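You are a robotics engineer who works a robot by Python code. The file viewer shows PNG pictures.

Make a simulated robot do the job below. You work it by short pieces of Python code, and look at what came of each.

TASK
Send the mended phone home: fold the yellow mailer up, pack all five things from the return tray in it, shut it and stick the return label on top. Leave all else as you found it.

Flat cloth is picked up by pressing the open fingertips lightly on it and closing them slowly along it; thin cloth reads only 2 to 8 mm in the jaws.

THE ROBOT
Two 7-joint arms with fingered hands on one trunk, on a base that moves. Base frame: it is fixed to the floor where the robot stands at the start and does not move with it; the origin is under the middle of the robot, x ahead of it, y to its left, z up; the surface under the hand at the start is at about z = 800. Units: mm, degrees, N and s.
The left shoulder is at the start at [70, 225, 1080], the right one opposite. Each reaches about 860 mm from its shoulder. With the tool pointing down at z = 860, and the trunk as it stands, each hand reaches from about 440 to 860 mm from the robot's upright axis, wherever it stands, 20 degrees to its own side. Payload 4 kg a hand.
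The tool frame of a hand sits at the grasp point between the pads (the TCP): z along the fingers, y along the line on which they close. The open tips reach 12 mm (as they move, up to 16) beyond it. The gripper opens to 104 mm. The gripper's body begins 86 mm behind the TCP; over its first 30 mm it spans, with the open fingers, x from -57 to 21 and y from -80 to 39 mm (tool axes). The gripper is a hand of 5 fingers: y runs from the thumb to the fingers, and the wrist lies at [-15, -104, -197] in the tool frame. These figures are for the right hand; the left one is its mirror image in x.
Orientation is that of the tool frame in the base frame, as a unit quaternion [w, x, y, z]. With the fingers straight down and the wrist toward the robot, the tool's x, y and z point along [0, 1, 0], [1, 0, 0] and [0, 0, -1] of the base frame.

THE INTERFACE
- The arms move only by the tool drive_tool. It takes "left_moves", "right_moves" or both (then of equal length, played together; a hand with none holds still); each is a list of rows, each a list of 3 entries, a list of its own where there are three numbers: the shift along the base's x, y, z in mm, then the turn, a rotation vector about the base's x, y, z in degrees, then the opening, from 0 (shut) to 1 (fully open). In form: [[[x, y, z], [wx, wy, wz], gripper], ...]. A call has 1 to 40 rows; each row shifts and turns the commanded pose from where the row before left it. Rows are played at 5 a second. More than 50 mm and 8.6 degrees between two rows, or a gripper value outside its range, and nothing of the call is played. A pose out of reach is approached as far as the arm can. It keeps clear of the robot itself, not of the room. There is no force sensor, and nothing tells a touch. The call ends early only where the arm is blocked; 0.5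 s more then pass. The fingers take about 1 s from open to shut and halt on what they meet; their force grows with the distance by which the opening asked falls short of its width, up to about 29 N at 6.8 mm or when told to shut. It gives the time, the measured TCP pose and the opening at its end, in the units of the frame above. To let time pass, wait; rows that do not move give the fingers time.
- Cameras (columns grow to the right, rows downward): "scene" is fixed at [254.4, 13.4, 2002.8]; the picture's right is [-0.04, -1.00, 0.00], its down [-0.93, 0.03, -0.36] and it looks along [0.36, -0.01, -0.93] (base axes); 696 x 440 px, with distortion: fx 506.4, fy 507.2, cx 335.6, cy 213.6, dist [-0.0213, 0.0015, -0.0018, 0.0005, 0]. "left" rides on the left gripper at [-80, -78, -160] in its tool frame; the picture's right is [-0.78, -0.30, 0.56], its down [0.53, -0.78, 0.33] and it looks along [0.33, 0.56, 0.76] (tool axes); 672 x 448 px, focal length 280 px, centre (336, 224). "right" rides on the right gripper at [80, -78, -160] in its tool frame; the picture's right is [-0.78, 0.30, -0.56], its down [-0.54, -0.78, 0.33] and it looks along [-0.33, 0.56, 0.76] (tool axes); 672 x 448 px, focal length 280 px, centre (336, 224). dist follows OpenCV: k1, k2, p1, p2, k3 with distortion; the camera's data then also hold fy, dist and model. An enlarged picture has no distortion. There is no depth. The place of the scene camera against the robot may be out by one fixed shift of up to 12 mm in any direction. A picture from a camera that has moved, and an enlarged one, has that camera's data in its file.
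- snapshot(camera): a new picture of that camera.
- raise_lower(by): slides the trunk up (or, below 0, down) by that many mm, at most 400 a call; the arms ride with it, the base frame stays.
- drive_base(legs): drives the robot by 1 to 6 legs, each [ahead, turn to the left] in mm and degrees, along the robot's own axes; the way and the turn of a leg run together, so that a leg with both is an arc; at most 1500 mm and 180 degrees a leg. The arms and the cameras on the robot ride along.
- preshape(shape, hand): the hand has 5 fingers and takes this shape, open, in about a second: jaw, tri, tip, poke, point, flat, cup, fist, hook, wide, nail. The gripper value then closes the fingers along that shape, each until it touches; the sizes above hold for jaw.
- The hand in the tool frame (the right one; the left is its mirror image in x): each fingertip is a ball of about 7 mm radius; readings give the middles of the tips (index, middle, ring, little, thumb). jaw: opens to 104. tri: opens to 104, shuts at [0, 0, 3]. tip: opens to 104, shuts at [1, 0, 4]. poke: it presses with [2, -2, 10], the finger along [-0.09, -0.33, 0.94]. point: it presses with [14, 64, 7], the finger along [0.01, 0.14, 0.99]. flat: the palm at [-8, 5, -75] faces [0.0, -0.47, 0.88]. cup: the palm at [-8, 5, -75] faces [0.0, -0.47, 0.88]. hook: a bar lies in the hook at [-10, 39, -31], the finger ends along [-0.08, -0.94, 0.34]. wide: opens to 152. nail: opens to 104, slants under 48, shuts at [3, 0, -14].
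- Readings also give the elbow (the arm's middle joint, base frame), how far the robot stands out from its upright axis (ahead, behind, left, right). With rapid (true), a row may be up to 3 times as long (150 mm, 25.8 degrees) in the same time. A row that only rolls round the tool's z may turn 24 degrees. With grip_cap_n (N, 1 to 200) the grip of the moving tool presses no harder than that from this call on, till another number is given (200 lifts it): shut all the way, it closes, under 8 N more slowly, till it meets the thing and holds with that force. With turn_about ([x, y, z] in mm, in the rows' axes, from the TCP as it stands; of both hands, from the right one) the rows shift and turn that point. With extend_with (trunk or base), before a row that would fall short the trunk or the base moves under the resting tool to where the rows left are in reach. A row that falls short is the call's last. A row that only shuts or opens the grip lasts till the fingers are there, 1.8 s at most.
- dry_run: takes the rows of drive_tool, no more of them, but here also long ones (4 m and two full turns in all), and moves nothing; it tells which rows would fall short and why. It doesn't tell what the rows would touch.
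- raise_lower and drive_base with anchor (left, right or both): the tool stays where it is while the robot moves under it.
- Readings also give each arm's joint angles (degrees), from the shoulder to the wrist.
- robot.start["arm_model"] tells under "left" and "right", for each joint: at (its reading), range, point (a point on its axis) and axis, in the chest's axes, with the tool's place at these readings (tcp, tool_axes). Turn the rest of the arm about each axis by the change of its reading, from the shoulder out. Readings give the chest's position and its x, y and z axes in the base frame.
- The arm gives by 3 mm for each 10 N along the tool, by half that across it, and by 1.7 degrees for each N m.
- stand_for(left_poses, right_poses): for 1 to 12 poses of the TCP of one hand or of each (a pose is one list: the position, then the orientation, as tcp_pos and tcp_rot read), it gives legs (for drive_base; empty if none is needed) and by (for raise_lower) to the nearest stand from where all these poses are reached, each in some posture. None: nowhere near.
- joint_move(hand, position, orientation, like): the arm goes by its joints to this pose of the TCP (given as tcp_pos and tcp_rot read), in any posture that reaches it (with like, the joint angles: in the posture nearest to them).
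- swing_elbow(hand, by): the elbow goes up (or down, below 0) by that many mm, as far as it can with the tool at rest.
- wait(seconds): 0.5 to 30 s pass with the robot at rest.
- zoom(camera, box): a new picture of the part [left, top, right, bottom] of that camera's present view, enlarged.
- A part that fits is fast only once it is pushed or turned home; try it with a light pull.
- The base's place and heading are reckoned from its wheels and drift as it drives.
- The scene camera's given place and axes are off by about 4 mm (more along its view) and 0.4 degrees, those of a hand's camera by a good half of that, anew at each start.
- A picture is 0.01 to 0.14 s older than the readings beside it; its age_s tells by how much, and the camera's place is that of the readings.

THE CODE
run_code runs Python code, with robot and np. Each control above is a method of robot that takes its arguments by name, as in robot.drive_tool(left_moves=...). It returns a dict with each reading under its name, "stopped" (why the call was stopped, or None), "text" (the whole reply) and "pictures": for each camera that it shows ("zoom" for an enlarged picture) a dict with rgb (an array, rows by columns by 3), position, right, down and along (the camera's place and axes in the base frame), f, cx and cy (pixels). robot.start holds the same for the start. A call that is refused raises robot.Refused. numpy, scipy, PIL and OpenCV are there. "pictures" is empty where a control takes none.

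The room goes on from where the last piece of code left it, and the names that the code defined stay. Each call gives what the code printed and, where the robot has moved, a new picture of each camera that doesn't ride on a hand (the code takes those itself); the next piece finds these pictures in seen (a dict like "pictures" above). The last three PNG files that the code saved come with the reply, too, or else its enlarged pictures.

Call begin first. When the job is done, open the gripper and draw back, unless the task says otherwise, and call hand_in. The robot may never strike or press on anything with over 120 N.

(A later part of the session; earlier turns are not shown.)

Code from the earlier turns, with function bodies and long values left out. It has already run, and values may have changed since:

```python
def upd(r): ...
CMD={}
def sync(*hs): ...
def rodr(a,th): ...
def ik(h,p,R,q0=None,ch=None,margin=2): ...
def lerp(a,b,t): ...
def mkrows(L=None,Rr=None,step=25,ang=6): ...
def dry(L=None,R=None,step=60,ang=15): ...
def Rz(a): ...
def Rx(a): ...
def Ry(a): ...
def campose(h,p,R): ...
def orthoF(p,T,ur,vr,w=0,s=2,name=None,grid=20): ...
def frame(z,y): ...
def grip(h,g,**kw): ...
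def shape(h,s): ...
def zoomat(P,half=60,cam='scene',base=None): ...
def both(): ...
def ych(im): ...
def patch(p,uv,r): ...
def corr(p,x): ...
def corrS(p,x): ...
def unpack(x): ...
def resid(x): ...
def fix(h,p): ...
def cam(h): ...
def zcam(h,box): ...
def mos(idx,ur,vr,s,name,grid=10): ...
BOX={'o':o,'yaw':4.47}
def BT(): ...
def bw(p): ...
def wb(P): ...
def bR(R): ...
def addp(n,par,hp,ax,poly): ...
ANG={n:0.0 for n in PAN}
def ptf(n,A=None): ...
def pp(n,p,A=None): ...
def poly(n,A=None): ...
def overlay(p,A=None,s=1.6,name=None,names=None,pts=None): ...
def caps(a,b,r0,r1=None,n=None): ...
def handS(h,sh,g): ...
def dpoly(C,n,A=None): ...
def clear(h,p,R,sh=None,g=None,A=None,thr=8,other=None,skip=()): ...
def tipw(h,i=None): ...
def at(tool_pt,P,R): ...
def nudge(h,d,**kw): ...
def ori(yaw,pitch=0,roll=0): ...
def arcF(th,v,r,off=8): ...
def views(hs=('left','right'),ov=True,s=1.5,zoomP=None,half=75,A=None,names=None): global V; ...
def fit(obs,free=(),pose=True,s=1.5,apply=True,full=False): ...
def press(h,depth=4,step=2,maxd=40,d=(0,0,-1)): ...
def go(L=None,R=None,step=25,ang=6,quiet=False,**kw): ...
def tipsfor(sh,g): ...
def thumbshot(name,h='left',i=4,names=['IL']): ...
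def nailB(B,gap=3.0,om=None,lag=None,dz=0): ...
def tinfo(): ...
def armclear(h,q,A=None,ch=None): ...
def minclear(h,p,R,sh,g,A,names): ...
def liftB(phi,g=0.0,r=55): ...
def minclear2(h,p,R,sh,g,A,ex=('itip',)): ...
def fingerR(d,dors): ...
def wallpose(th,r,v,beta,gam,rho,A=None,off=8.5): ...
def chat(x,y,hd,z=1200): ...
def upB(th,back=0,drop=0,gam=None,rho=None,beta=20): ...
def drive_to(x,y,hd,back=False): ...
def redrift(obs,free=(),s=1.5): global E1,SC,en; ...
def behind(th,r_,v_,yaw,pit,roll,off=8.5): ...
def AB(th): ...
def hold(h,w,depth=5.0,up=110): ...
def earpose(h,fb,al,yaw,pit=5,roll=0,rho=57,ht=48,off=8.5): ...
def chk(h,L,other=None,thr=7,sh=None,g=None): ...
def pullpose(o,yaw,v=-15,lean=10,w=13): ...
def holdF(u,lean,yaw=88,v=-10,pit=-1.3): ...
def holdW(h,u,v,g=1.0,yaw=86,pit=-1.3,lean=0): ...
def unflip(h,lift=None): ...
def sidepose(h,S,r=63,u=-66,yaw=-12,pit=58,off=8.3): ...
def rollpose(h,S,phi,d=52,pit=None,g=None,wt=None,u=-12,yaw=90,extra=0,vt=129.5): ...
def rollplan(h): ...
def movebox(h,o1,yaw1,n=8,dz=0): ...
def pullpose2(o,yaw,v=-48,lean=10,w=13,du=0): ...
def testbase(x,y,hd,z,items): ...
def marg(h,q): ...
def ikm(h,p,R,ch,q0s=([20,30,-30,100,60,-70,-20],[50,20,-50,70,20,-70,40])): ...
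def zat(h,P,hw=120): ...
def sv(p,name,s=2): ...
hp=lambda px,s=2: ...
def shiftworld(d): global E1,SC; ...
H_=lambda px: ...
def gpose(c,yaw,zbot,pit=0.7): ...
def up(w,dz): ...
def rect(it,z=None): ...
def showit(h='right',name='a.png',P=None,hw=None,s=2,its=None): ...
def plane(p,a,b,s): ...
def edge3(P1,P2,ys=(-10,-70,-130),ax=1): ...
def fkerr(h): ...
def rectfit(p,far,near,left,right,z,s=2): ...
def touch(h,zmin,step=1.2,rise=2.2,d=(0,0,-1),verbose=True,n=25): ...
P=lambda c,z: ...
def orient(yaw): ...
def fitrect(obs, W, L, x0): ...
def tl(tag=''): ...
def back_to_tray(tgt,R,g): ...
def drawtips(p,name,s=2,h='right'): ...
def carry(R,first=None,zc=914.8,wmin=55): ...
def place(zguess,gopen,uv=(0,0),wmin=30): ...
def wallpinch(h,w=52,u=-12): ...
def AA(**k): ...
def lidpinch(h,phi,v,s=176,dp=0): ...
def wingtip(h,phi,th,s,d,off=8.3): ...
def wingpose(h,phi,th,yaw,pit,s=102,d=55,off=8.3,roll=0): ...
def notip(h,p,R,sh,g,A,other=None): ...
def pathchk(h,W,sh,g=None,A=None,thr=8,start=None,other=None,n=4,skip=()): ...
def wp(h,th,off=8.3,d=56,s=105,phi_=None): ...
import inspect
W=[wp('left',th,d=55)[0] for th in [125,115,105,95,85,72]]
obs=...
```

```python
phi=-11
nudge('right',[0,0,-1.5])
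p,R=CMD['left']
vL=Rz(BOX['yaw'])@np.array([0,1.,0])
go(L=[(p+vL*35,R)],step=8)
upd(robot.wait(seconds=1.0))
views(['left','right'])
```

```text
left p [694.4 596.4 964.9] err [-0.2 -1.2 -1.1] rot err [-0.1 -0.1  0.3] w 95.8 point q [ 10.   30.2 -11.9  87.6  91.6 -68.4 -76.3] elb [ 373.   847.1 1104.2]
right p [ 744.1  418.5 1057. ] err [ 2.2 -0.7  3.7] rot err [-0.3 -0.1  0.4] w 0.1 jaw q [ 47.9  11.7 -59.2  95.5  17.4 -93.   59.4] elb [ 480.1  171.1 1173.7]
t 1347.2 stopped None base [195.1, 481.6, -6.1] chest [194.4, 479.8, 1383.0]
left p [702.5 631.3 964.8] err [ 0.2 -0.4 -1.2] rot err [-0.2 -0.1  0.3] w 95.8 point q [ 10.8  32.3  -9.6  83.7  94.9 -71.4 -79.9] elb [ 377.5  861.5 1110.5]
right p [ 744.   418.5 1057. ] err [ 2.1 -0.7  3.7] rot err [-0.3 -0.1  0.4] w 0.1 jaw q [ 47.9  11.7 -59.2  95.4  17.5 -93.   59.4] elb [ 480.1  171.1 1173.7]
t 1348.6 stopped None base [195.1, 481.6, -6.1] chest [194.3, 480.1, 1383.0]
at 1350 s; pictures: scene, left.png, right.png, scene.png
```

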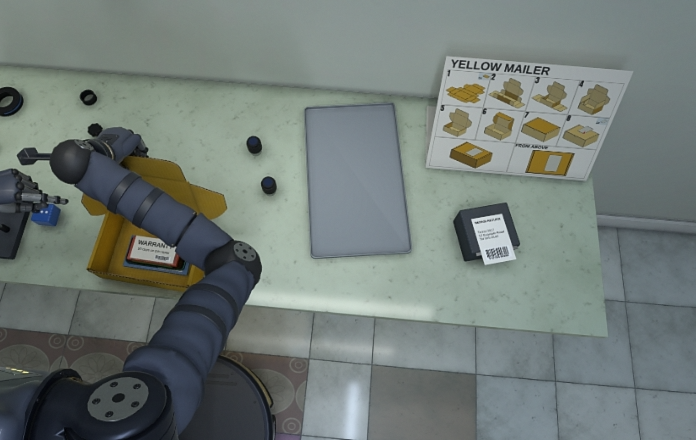

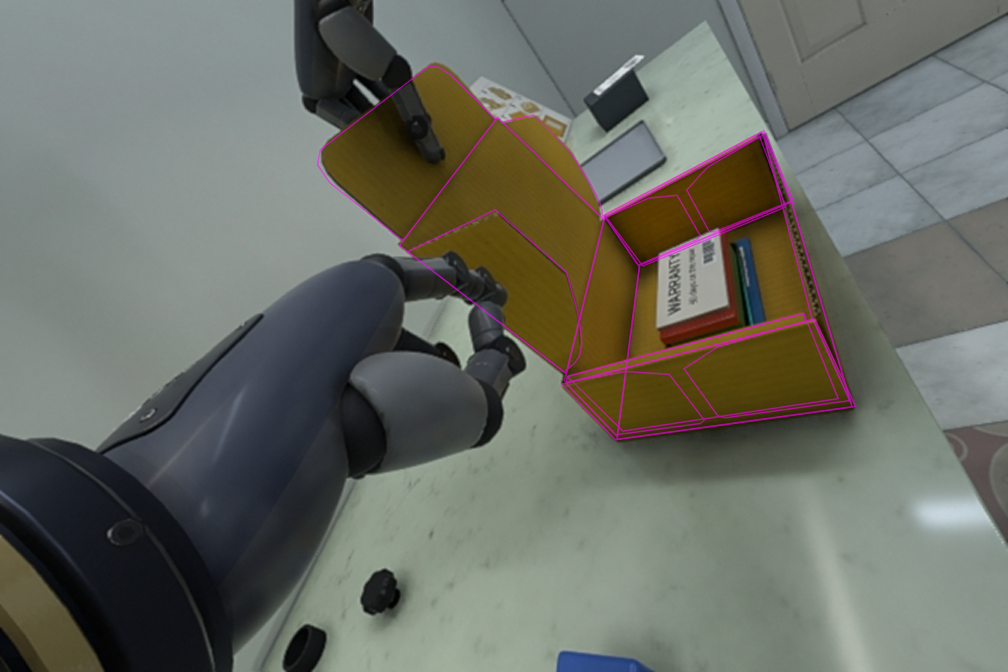

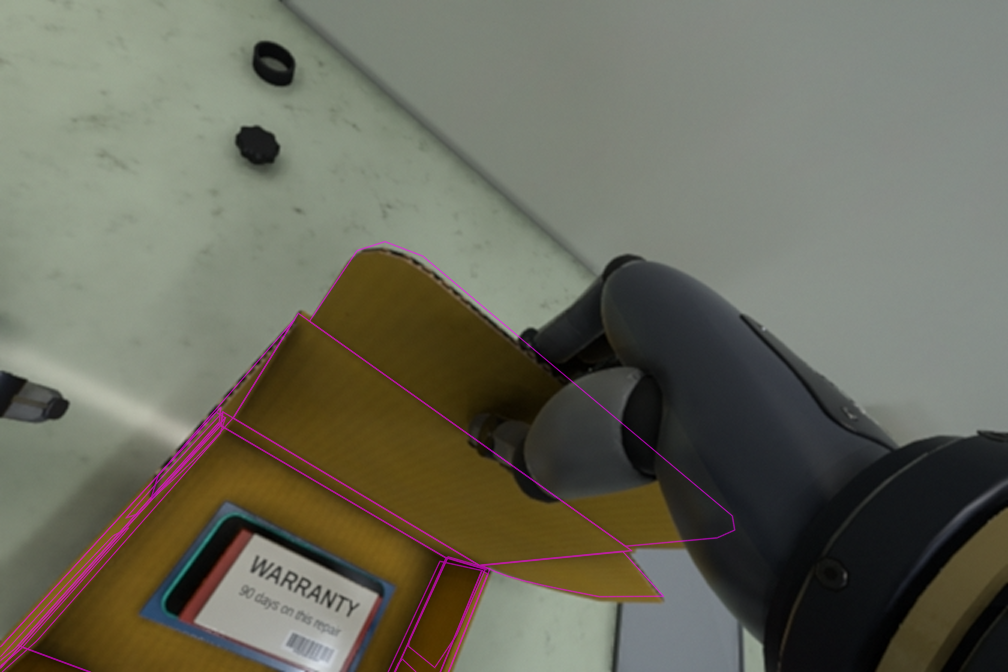

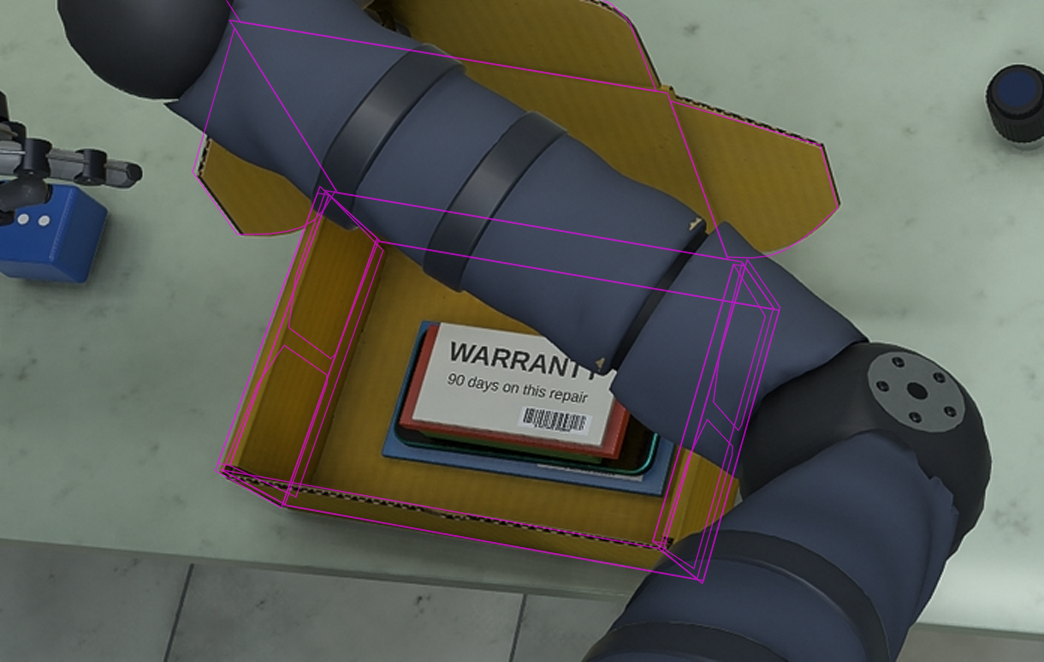

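```python
p,R=CMD['right']
print(np.round(tipw('right'),1) if not isinstance(tipw('right'),dict) else tipw('right'))
W=[(p+np.array([0,0,1.5]),R)]+[(p+np.array([0,0,1.5]),Rz(a)@R) for a in (2,4,6)]+[(p,Rz(6)@R)]
go(R=W,step=4,ang=1.0)
views(['left','right'])
```

```text
[[ 748.9  428.2 1053. ]
 [ 747.   408.5 1052.8]
 [ 744.1  392.5 1058. ]
 [ 739.6  378.6 1069.8]
 [ 736.4  422.9 1054.4]]
left p [702.4 631.5 964.5] err [ 0.1 -0.2 -1.5] rot err [-0.1 -0.1  0.3] w 95.8 point q [ 10.8  32.2  -9.6  83.8  94.8 -71.4 -79.9] elb [ 378.3  859.8 1110.9]
right p [ 744.1  420.9 1057.4] err [2.2 1.7 4.1] rot err [-0.1 -0.  -0.3] w 0.1 jaw q [ 48.   13.1 -59.   96.   20.1 -89.9  54.8] elb [ 478.7  161.2 1175.5]
t 1351.9 stopped None base [195.1, 481.6, -6.0] chest [194.7, 481.0, 1382.6]
at 1352 s; pictures: scene, left.png, right.png, scene.png
```

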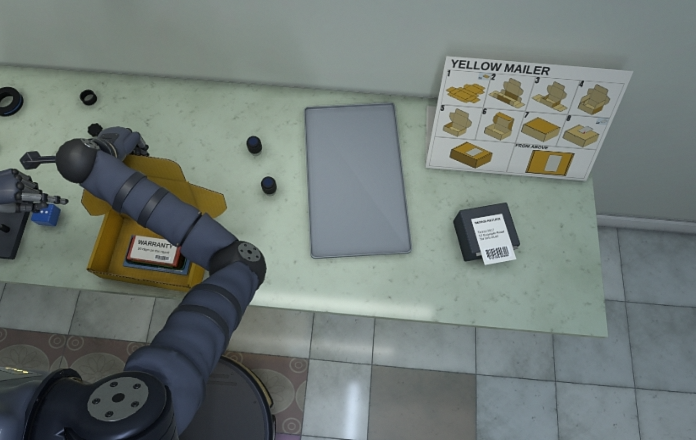

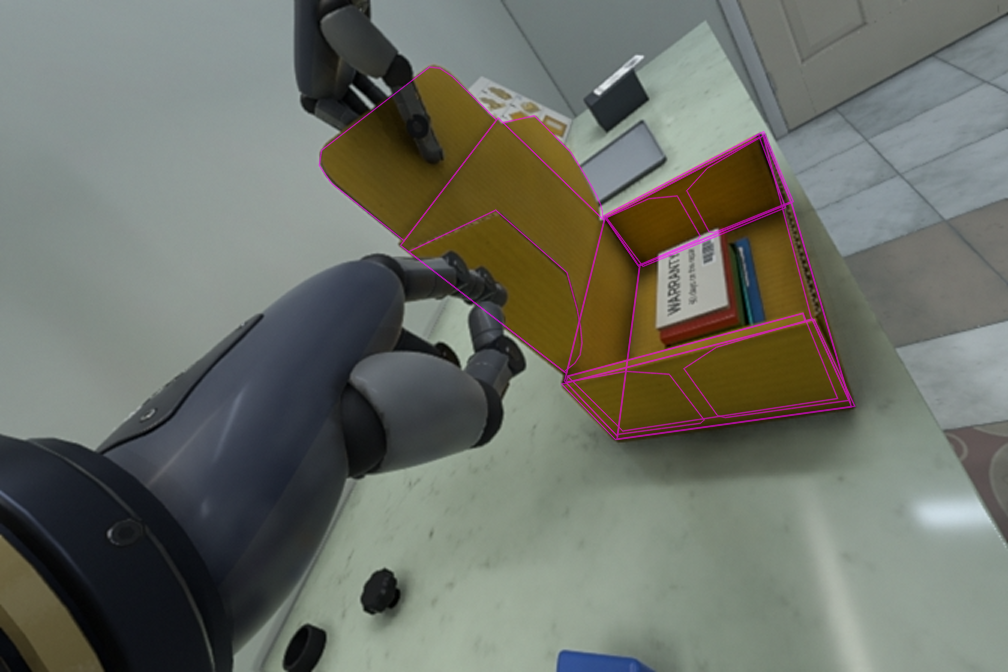

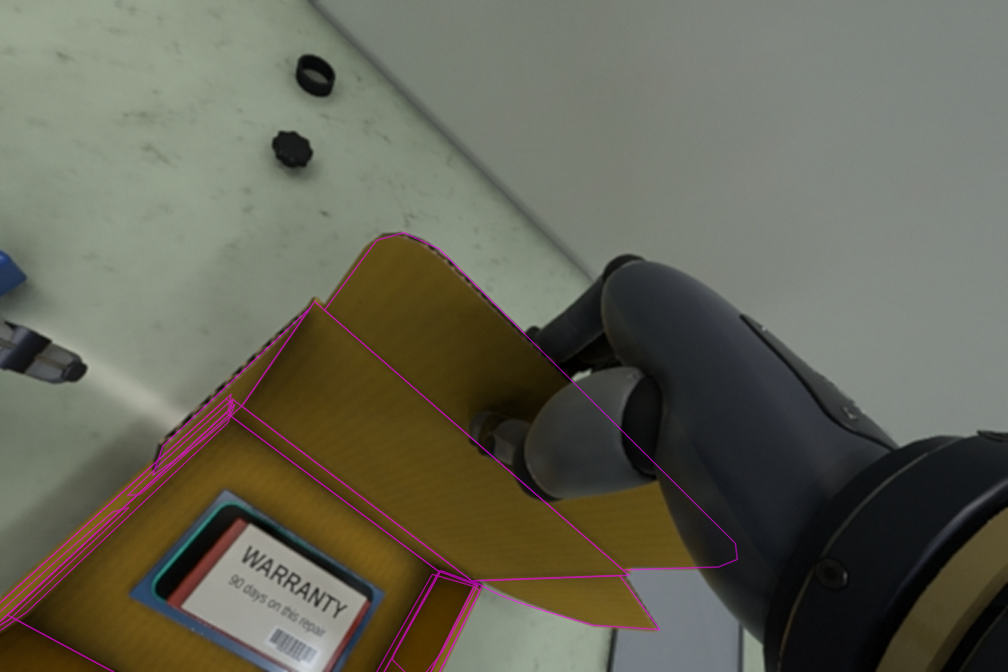

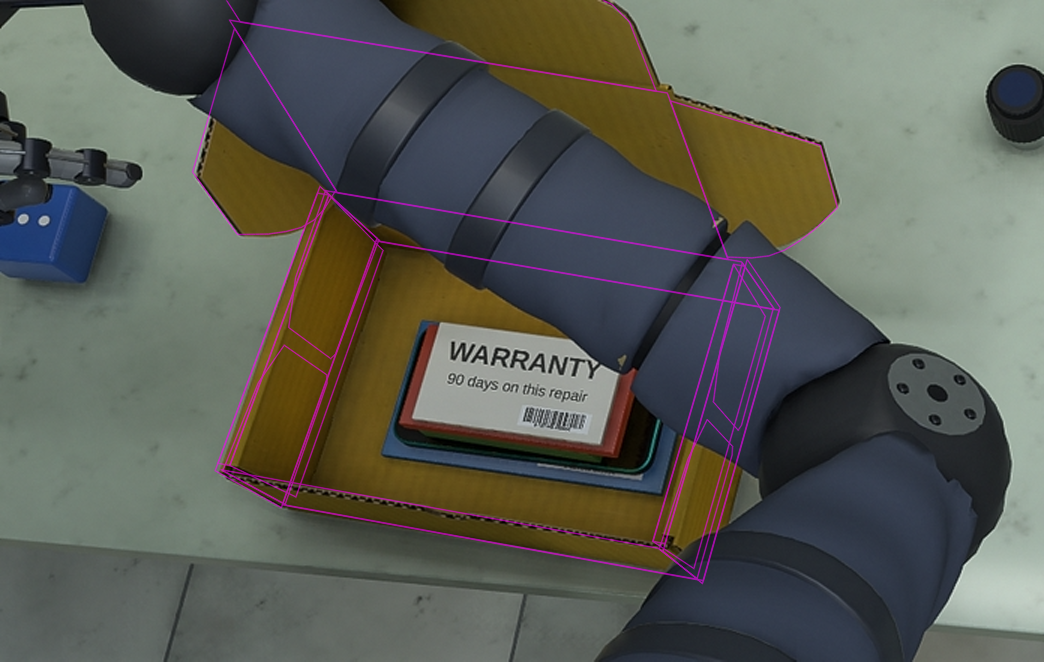

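```python
p,R=CMD['right']
go(R=[(p+np.array([0,0,3.5]),Rz(-8)@R)],step=4,ang=2)
grip('right',0.4)
p,R=CMD['right']
print(np.round(R,2))
zax=R[:,2]
print(pathchk('right',[(p-zax*90,R)],'jaw',0.4,None,thr=5))
go(R=[(p-zax*90,R)],step=15)
views(['left','right'])
```

```text
left p [702.5 631.  964.5] err [ 0.2 -0.7 -1.5] rot err [-0.1 -0.1  0.3] w 95.8 point q [ 10.8  32.2  -9.6  83.8  94.8 -71.4 -79.9] elb [ 378.3  859.8 1110.9]
right p [ 744.2  419.3 1059.4] err [2.3 0.1 2.6] rot err [-0.5  0.2  0.4] w 0.1 jaw q [ 47.8  11.  -58.7  95.2  16.7 -94.8  60.5] elb [ 482.1  174.5 1171.5]
t 1353.2 stopped None base [195.1, 481.6, -6.1] chest [194.9, 480.5, 1382.5]
[[ 0.2  1.  -0.1]
 [ 1.  -0.2  0. ]
 [-0.  -0.1 -1. ]]
[]
left p [702.4 631.  964.3] err [ 0.1 -0.7 -1.7] rot err [-0.1  0.   0.3] w 95.8 point q [ 10.8  32.2  -9.6  83.5  94.8 -71.4 -80.1] elb [ 377.3  858.6 1112.7]
right p [ 749.1  419.4 1148.7] err [2.6 0.9 2. ] rot err [-0.5  0.4  0.2] w 42.2 jaw q [  61.7   12.4  -61.4   97.9   29.7 -101.9   65.2] elb [ 521.4  161.2 1238.5]
t 1356.4 stopped None base [195.1, 481.6, -6.0] chest [194.6, 479.2, 1384.1]
at 1356 s; pictures: scene, left.png, right.png, scene.png
```

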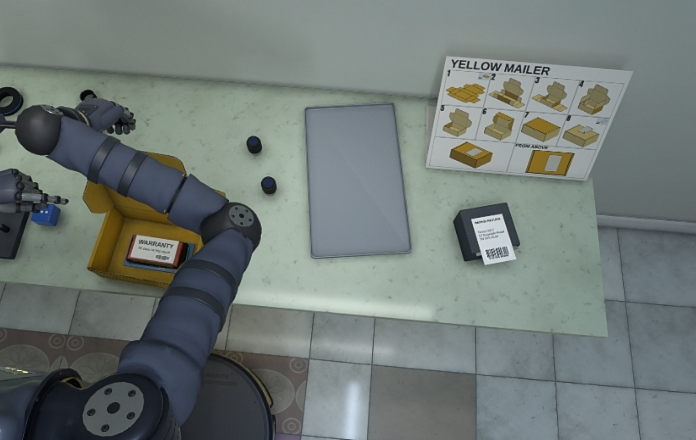

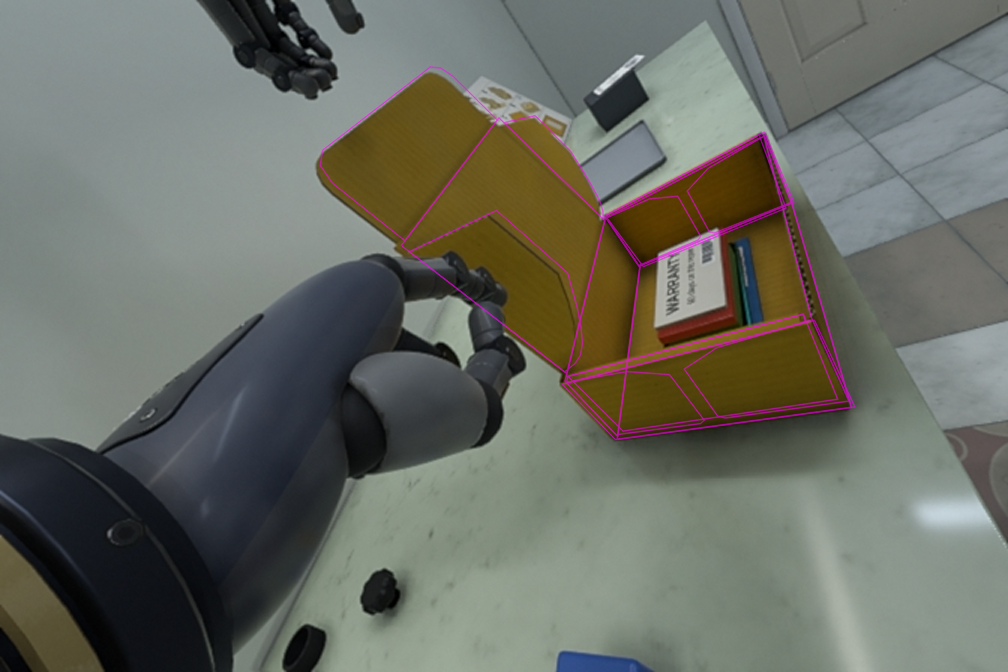

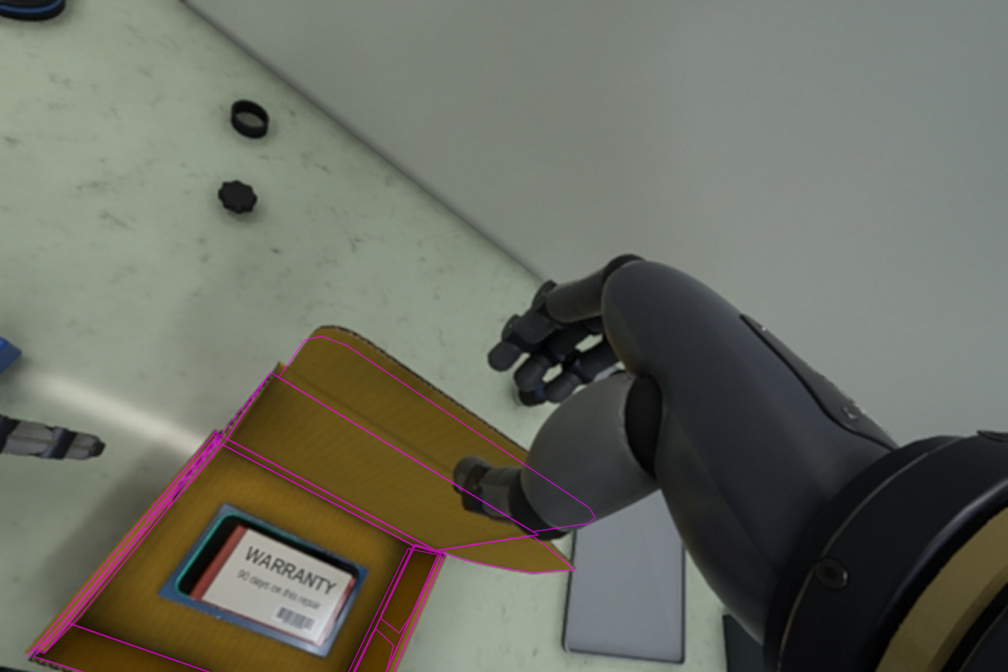

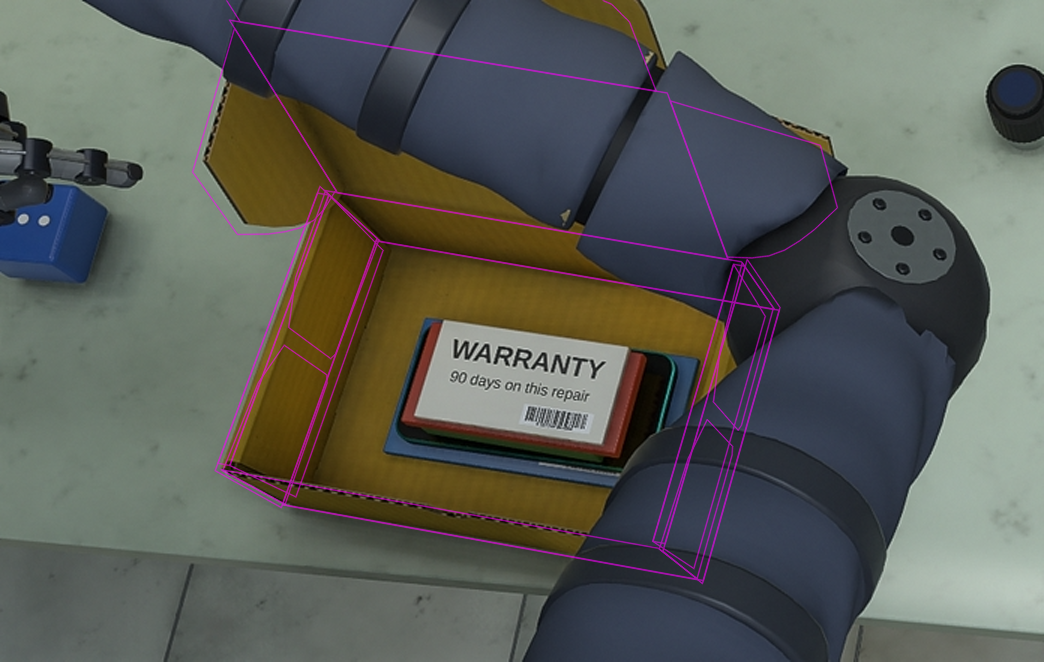

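```python
sync()
phi=-11
for th,off,d in [(0,-60,115),(0,22,110),(0,20,56),(0,8.3,56),(30,8.3,56),(60,8.3,56),(90,8.3,56),(134,8.3,56)]:
    (p,R),A=wp('right',th,off,d)
    print(th,off,d,np.round(p,1),np.round(R[:,2],2),np.round(R[:,1],2),clear('right',p,R,'point',0,A,thr=8))
lp=lidpinch('left',-11,-20,s=178,dp=5)
print(lp)
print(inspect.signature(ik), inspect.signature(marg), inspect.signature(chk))
```

```text
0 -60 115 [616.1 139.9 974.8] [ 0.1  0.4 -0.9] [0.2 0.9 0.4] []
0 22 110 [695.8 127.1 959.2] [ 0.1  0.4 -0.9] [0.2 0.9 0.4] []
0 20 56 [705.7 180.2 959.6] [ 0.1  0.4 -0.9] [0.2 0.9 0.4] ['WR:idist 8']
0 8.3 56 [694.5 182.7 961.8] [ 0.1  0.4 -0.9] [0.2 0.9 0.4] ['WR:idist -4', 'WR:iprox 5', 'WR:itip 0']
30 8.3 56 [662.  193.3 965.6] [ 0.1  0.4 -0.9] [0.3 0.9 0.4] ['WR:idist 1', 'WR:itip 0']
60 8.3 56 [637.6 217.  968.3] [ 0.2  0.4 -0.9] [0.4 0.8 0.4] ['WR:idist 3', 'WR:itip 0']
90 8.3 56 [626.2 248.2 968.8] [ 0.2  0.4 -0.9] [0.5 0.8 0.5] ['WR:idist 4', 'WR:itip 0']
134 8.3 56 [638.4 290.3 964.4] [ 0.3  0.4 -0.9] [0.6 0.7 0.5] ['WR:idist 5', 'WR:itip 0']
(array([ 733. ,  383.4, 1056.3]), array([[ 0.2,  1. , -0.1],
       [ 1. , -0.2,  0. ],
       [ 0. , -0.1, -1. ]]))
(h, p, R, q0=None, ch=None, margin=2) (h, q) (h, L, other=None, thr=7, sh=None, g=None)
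at 1356 s; pictures: none, as the robot has not moved
```

```python
(p1,R1),A=wp('right',0,-60,115)
p,R=CMD['right']
W=[(np.array([720,300,1150.]),R),(np.array([650,150,1100.]),R1)]
print(pathchk('right',W,'jaw',0.4,None,thr=10))
r=dry(None,W+[(p1,R1)]+[wp('right',*a)[0] for a in [(0,22,110),(0,20,56),(60,8.3,56),(134,8.3,56)]])
```

```text
[]
19 every row is in reach
right fingertips at the last pose, as now bent (base frame): [[650.0, 314.0, 975.0], [663.0, 303.0, 975.0], [674.0, 291.0, 979.0], [683.0, 277.0, 990.0], [622.0, 272.0, 947.0]]
at 1356 s; pictures: scene
```

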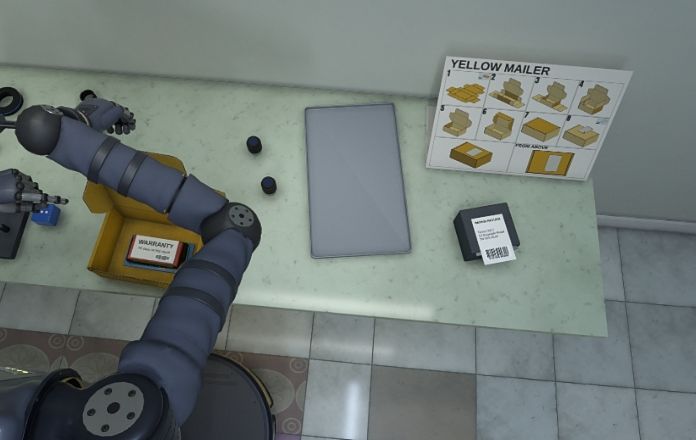

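```python
go(R=W)
shape('right','point')
go(R=[(p1+np.array([0,-20,40]),R1)])
views(['left','right'])
```

```text
left p [702.2 631.  964.6] err [-0.2  0.   0.3] rot err [ 0.  -0.1  0. ] w 95.8 point q [ 10.8  32.2  -9.6  83.7  94.8 -71.4 -80. ] elb [ 377.2  860.2 1110. ]
right p [ 650.   150.4 1101.5] err [0.  0.4 1.5] rot err [ 0.4 -0.2  0.1] w 42.2 jaw q [ 32.2  61.3 -34.4  88.3 123.2 -71.  -77.7] elb [ 309.1  -42.2 1247.7]
t 1360.9 stopped None base [195.1, 481.6, -6.1] chest [192.5, 479.7, 1383.8]
left p [702.  630.5 965.7] err [-0.4 -0.5  1.4] rot err [ 0.  -0.1  0. ] w 95.8 point q [ 10.8  32.2  -9.6  83.5  94.8 -71.4 -80.1] elb [ 376.8  859.7 1111.8]
right p [ 615.1  120.2 1015.5] err [-1.   0.3  0.7] rot err [ 0.4 -0.2  0.1] w 96.0 point q [ 21.4  61.2 -33.9  81.8 126.1 -69.4 -92.7] elb [ 282.3  -45.4 1230.5]
t 1363.8 stopped None base [195.1, 481.6, -6.0] chest [193.5, 478.7, 1384.3]
at 1364 s; pictures: scene, left.png, right.png, scene.png
```

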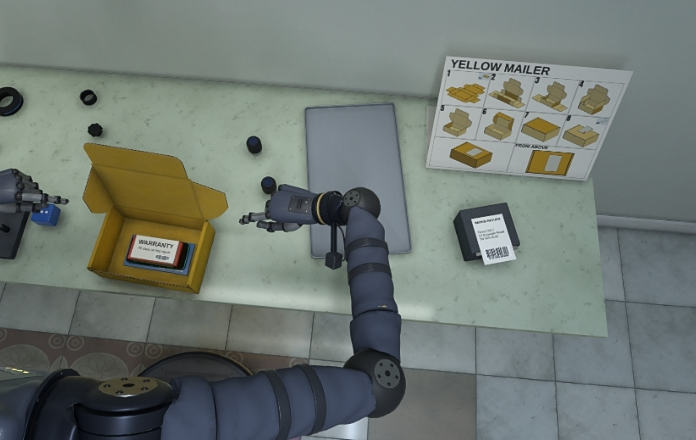

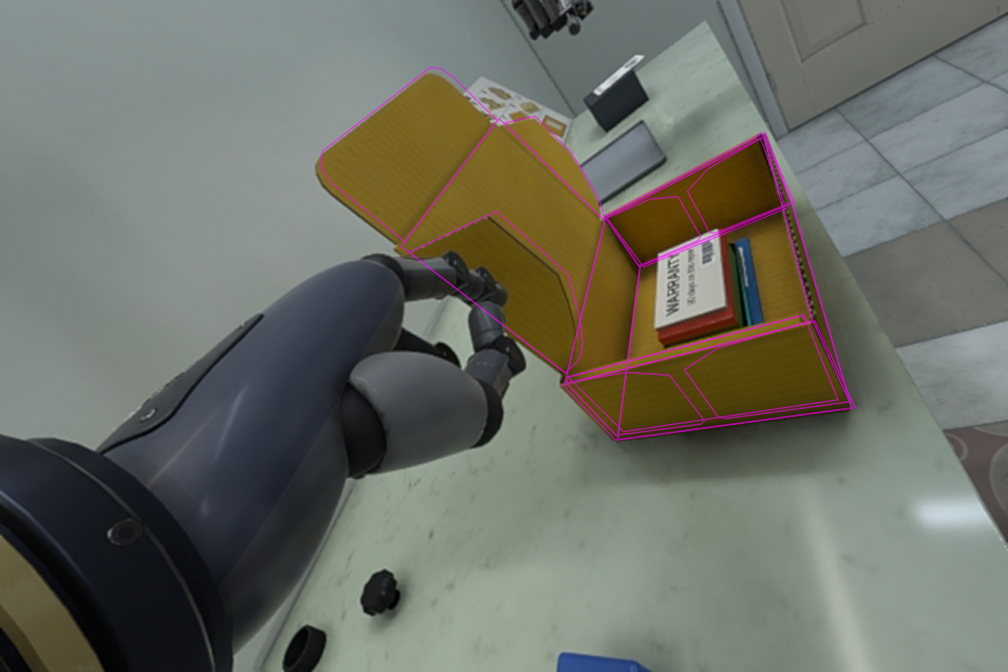

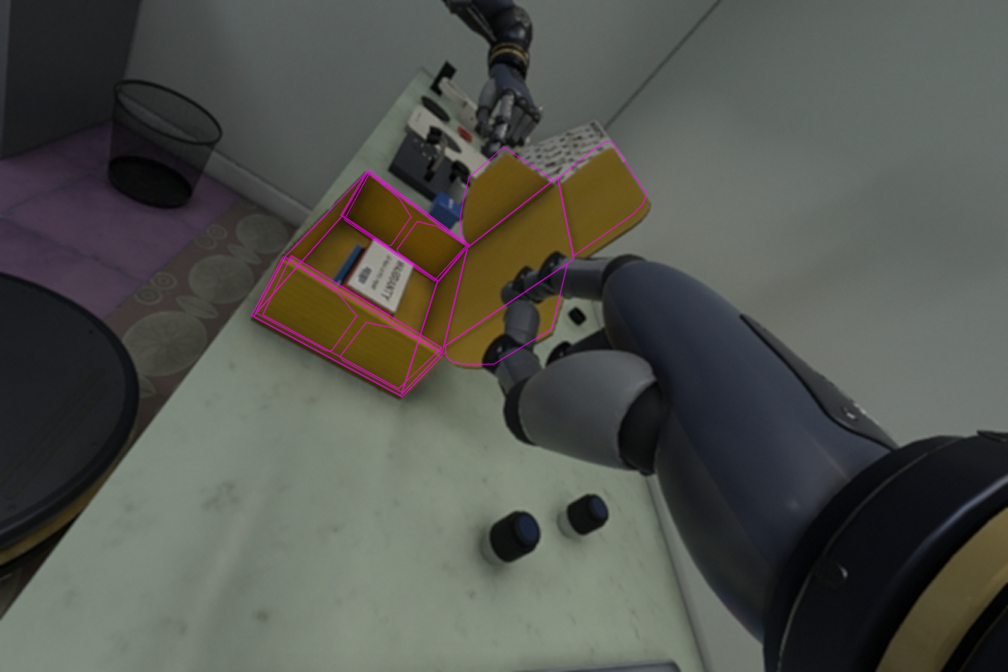

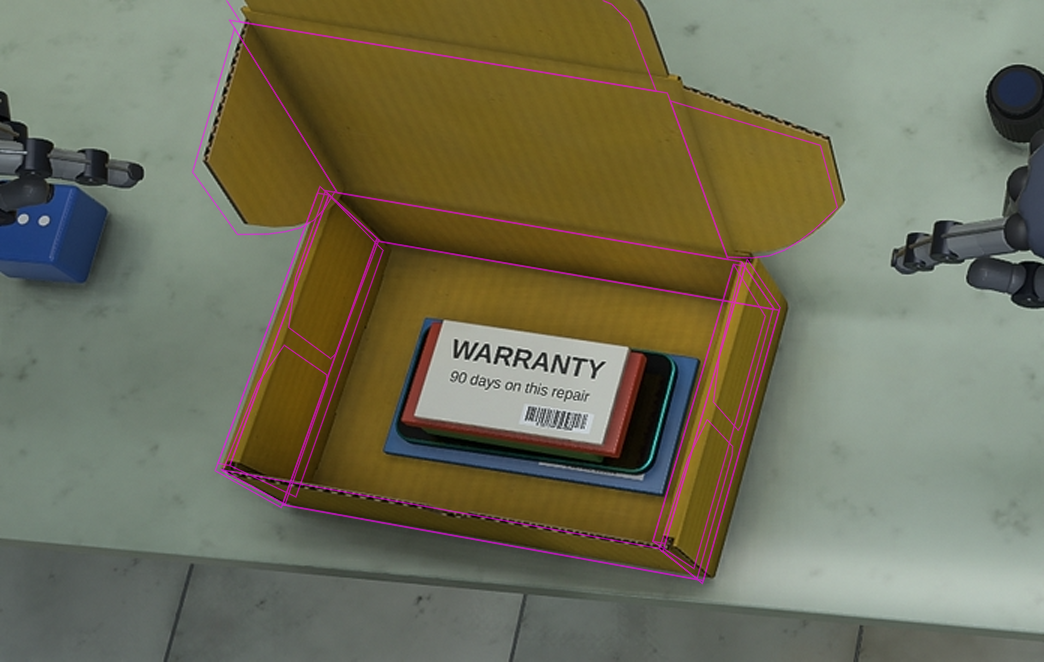

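```python
obs=[(V['scene'],'F',(-158.5,117.5),(228,467)),(V['scene'],'F',(-158.5,-117.5),(672,543)),(V['scene'],'WR',(283,-180),(829,138)),(V['scene'],'WR',(226,-180),(844,199)),(V['scene'],'lid',(312.5,-110),(680,76)),
(V['scene'],'WL',(226,180),(245,222)),(V['scene'],'WL',(283,180),(205,161)),(V['scene'],'lid',(312.5,110),(243,8)),(V['scene'],'SR',(-81,-120.3),(713,576)),(V['scene'],'SR',(81,-120.3),(787,305)),
(V['left'],'SL',(-81,120.3),(852,406)),(V['left'],'SL',(81,120.3),(615,438)),(V['left'],'F',(-158.5,-117.5),(764,134)),
(V['left'],'WL',(283,180),(491,216)),(V['left'],'WL',(226,180),(563,277)),(V['left'],'lid',(312.5,110),(395,248)),
(V['right'],'SR',(-81,-120.3),(252,318)),(V['right'],'SR',(81,-120.3),(401,398)),(V['right'],'F',(-158.5,117.5),(368,172)),(V['right'],'WL',(283,180),(507,151))]
fit(obs,free=('lid','WL','WR'))
phi=ANG['lid']
p,R=CMD['left']
lp=lidpinch('left',phi,-30,s=178,dp=5)
zax=lp[1][:,2]
W=[(p+np.array([-20,20,120]),R),(np.array([720,560,1160.]),lp[1]),(lp[0]-zax*95,lp[1])]
print(pathchk('left',W+[lp],'jaw',0.4,None,thr=8))
r=dry(W+[lp],None)
```

```text
box [628.5 424.  802.8] -12.51 shift [ 1.3 -3.6  0.2] {'lid': np.float64(-13.1), 'WL': np.float64(90.8), 'WR': np.float64(-1.8)} res [0.1, 3.1, 1.2, 1.4, 2.0, 1.5, 1.9, 0.8, 2.7, 1.0, 2.0, 1.4, 3.4, 3.1, 4.2, 2.0, 0.6, 2.7, 0.3, 2.1]
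[]
14 every row is in reach
left fingertips at the last pose, as now bent (base frame): [[794.0, 341.0, 1047.0], [741.0, 377.0, 1113.0], [742.0, 393.0, 1118.0], [745.0, 405.0, 1123.0], [767.0, 344.0, 1078.0]]
at 1364 s; pictures: scene
```

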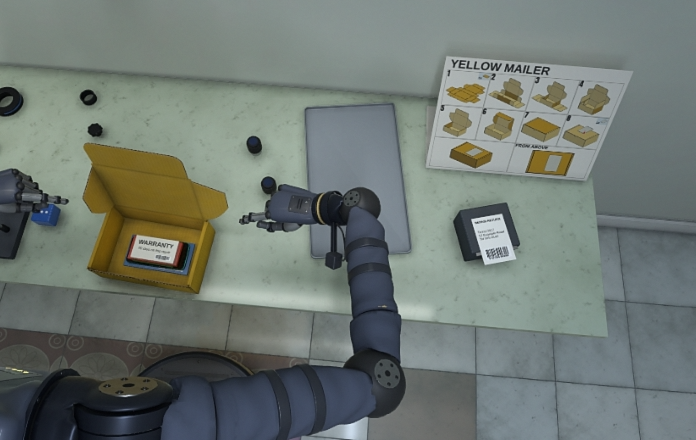

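```python
go(L=W[:1])
shape('left','jaw')
grip('left',0.4)
go(L=W[1:])
views(['left','right'])
```

```text
left p [ 680.2  649.6 1085. ] err [-2.2 -1.4  0.7] rot err [ 0.2 -0.2  0.2] w 95.8 point q [  9.1  41.4  -2.7 102.4  98.9 -74.7 -62.4] elb [ 368.4  904.4 1143.5]
right p [ 615.1  120.2 1015.3] err [-1.   0.3  0.5] rot err [ 0.3 -0.1  0.1] w 96.0 point q [ 21.5  61.1 -34.   81.7 126.  -69.5 -92.7] elb [ 282.3  -45.4 1230.5]
t 1365.2 stopped None base [195.1, 481.6, -6.1] chest [193.4, 479.2, 1384.3]
left p [ 749.6  366.3 1147.9] err [-1.9  0.3 -1.1] rot err [-0.2  0.1 -0.4] w 42.1 jaw q [ 63.7   5.  -60.2  86.8  34.5 -97.3  55.2] elb [ 589.4  674.  1245.2]
right p [ 615.2  119.9 1015.1] err [-0.9  0.   0.3] rot err [ 0.3 -0.1  0.3] w 96.0 point q [ 21.5  61.1 -34.   81.7 126.  -69.5 -92.7] elb [ 282.3  -45.4 1230.5]
t 1372.5 stopped None base [195.1, 481.6, -6.0] chest [193.7, 478.9, 1384.4]
at 1372 s; pictures: scene, left.png, right.png, scene.png
```

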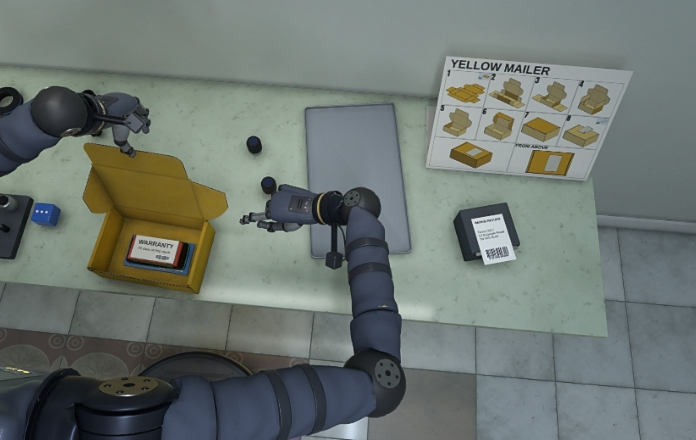

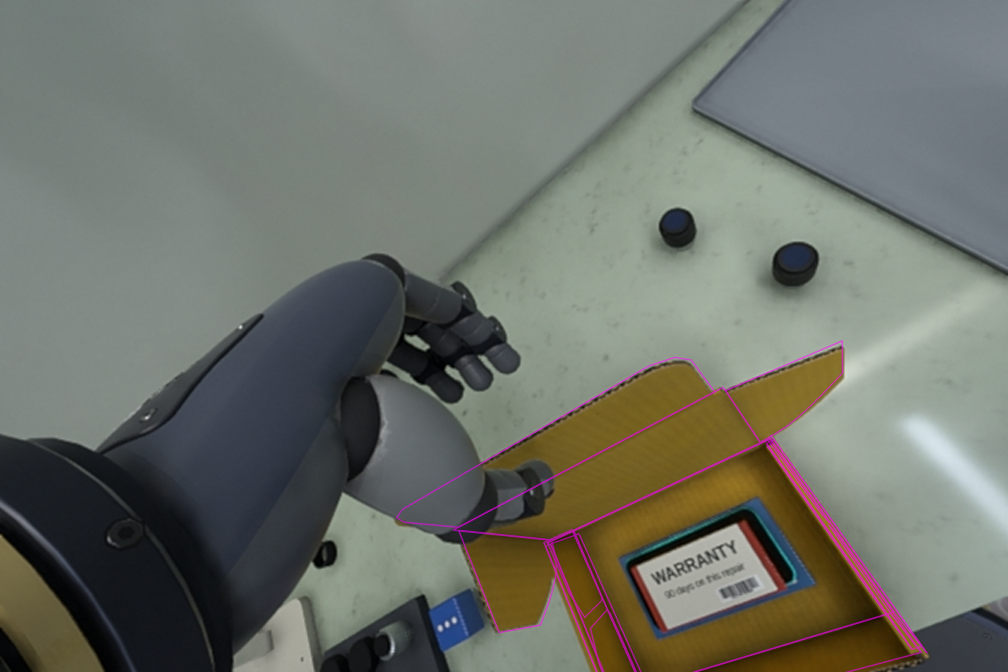

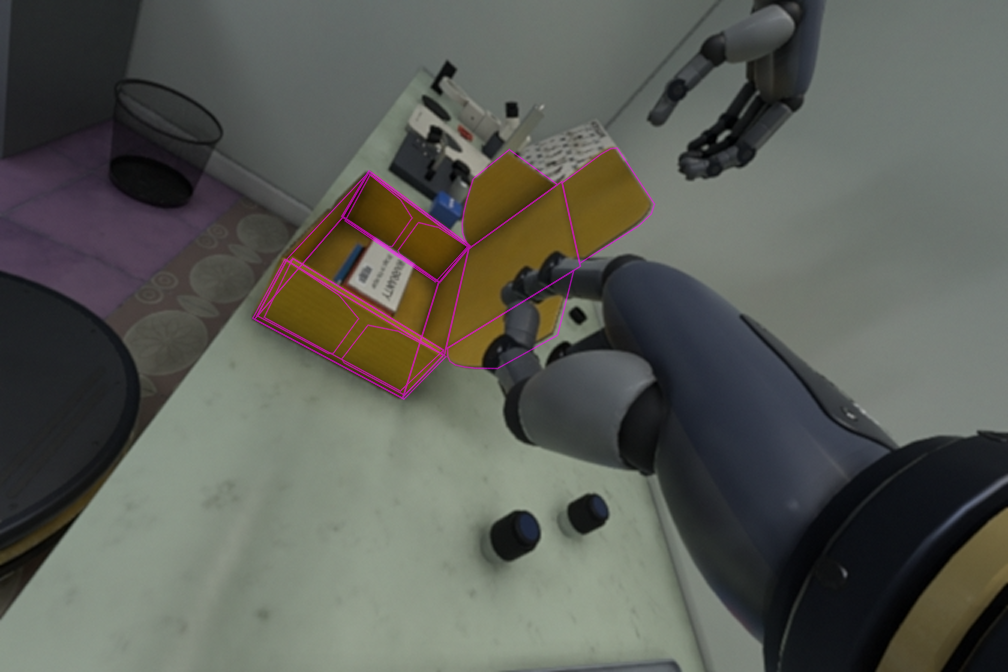

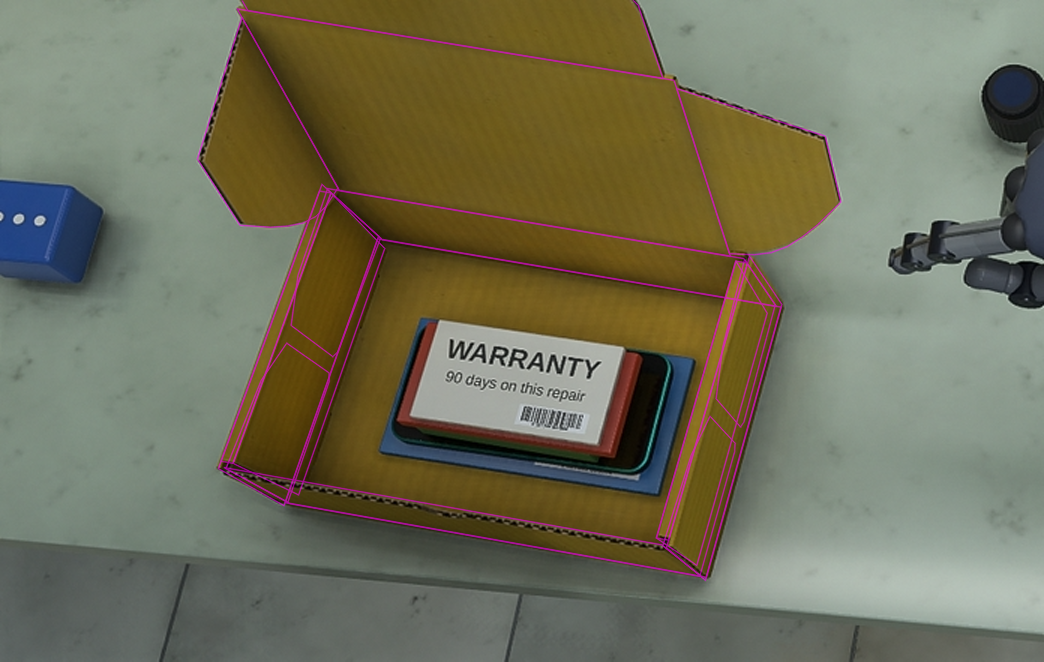

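```python
go(L=[lp],step=15)
grip('left',0,grip_cap_n=20)
W=[lidpinch('left',f,-30,s=178,dp=5) for f in (-10,-7,-4)]
go(L=W,step=5,ang=2)
phi=-4;ANG['lid']=-4
nudge('left',[0,0,-1.5])
views(['left','right'])
```

```text
left p [ 737.5  369.1 1054. ] err [-1.   0.2 -1. ] rot err [-0.2  0.1 -0.3] w 42.1 jaw q [ 55.4   7.1 -65.8  86.3  28.6 -88.4  57.9] elb [ 564.6  688.2 1203.9]
right p [ 615.4  119.8 1015.2] err [-0.7 -0.1  0.4] rot err [ 0.3 -0.1  0.1] w 96.0 point q [ 21.5  61.3 -33.9  81.9 126.  -69.5 -92.5] elb [ 282.3  -45.4 1230.5]
t 1374.2 stopped None base [195.1, 481.6, -6.0] chest [194.5, 479.2, 1384.2]
left p [ 710.7  375.9 1059.2] err [-0.6  0.9  0.1] rot err [ 0.1  0.3 -0.4] w 0.0 jaw q [ 51.8  10.8 -69.5  99.   18.5 -90.   64.8] elb [ 554.7  711.5 1184.2]
right p [ 615.4  120.2 1015.2] err [-0.7  0.3  0.4] rot err [ 0.3 -0.1  0.3] w 96.0 point q [ 21.5  61.3 -33.9  81.9 126.  -69.5 -92.5] elb [ 286.4  -40.4 1231.4]
t 1378.3 stopped None base [195.1, 481.6, -6.0] chest [194.6, 479.6, 1384.2]
left p [ 710.1  375.4 1056.8] err [-1.2  0.4 -0.8] rot err [ 0.1  0.3 -0.4] w 0.0 jaw q [ 51.7  10.9 -69.5  98.8  18.5 -89.7  64.7] elb [ 554.7  711.5 1184.2]
right p [ 615.5  120.  1015.1] err [-0.6  0.1  0.3] rot err [ 0.3 -0.1  0.3] w 96.0 point q [ 21.5  61.3 -33.9  81.9 126.  -69.5 -92.5] elb [ 286.4  -40.4 1231.4]
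t 1378.8 stopped None base [195.1, 481.6, -6.0] chest [194.6, 479.4, 1384.2]
at 1379 s; pictures: scene, left.png, right.png, scene.png
```

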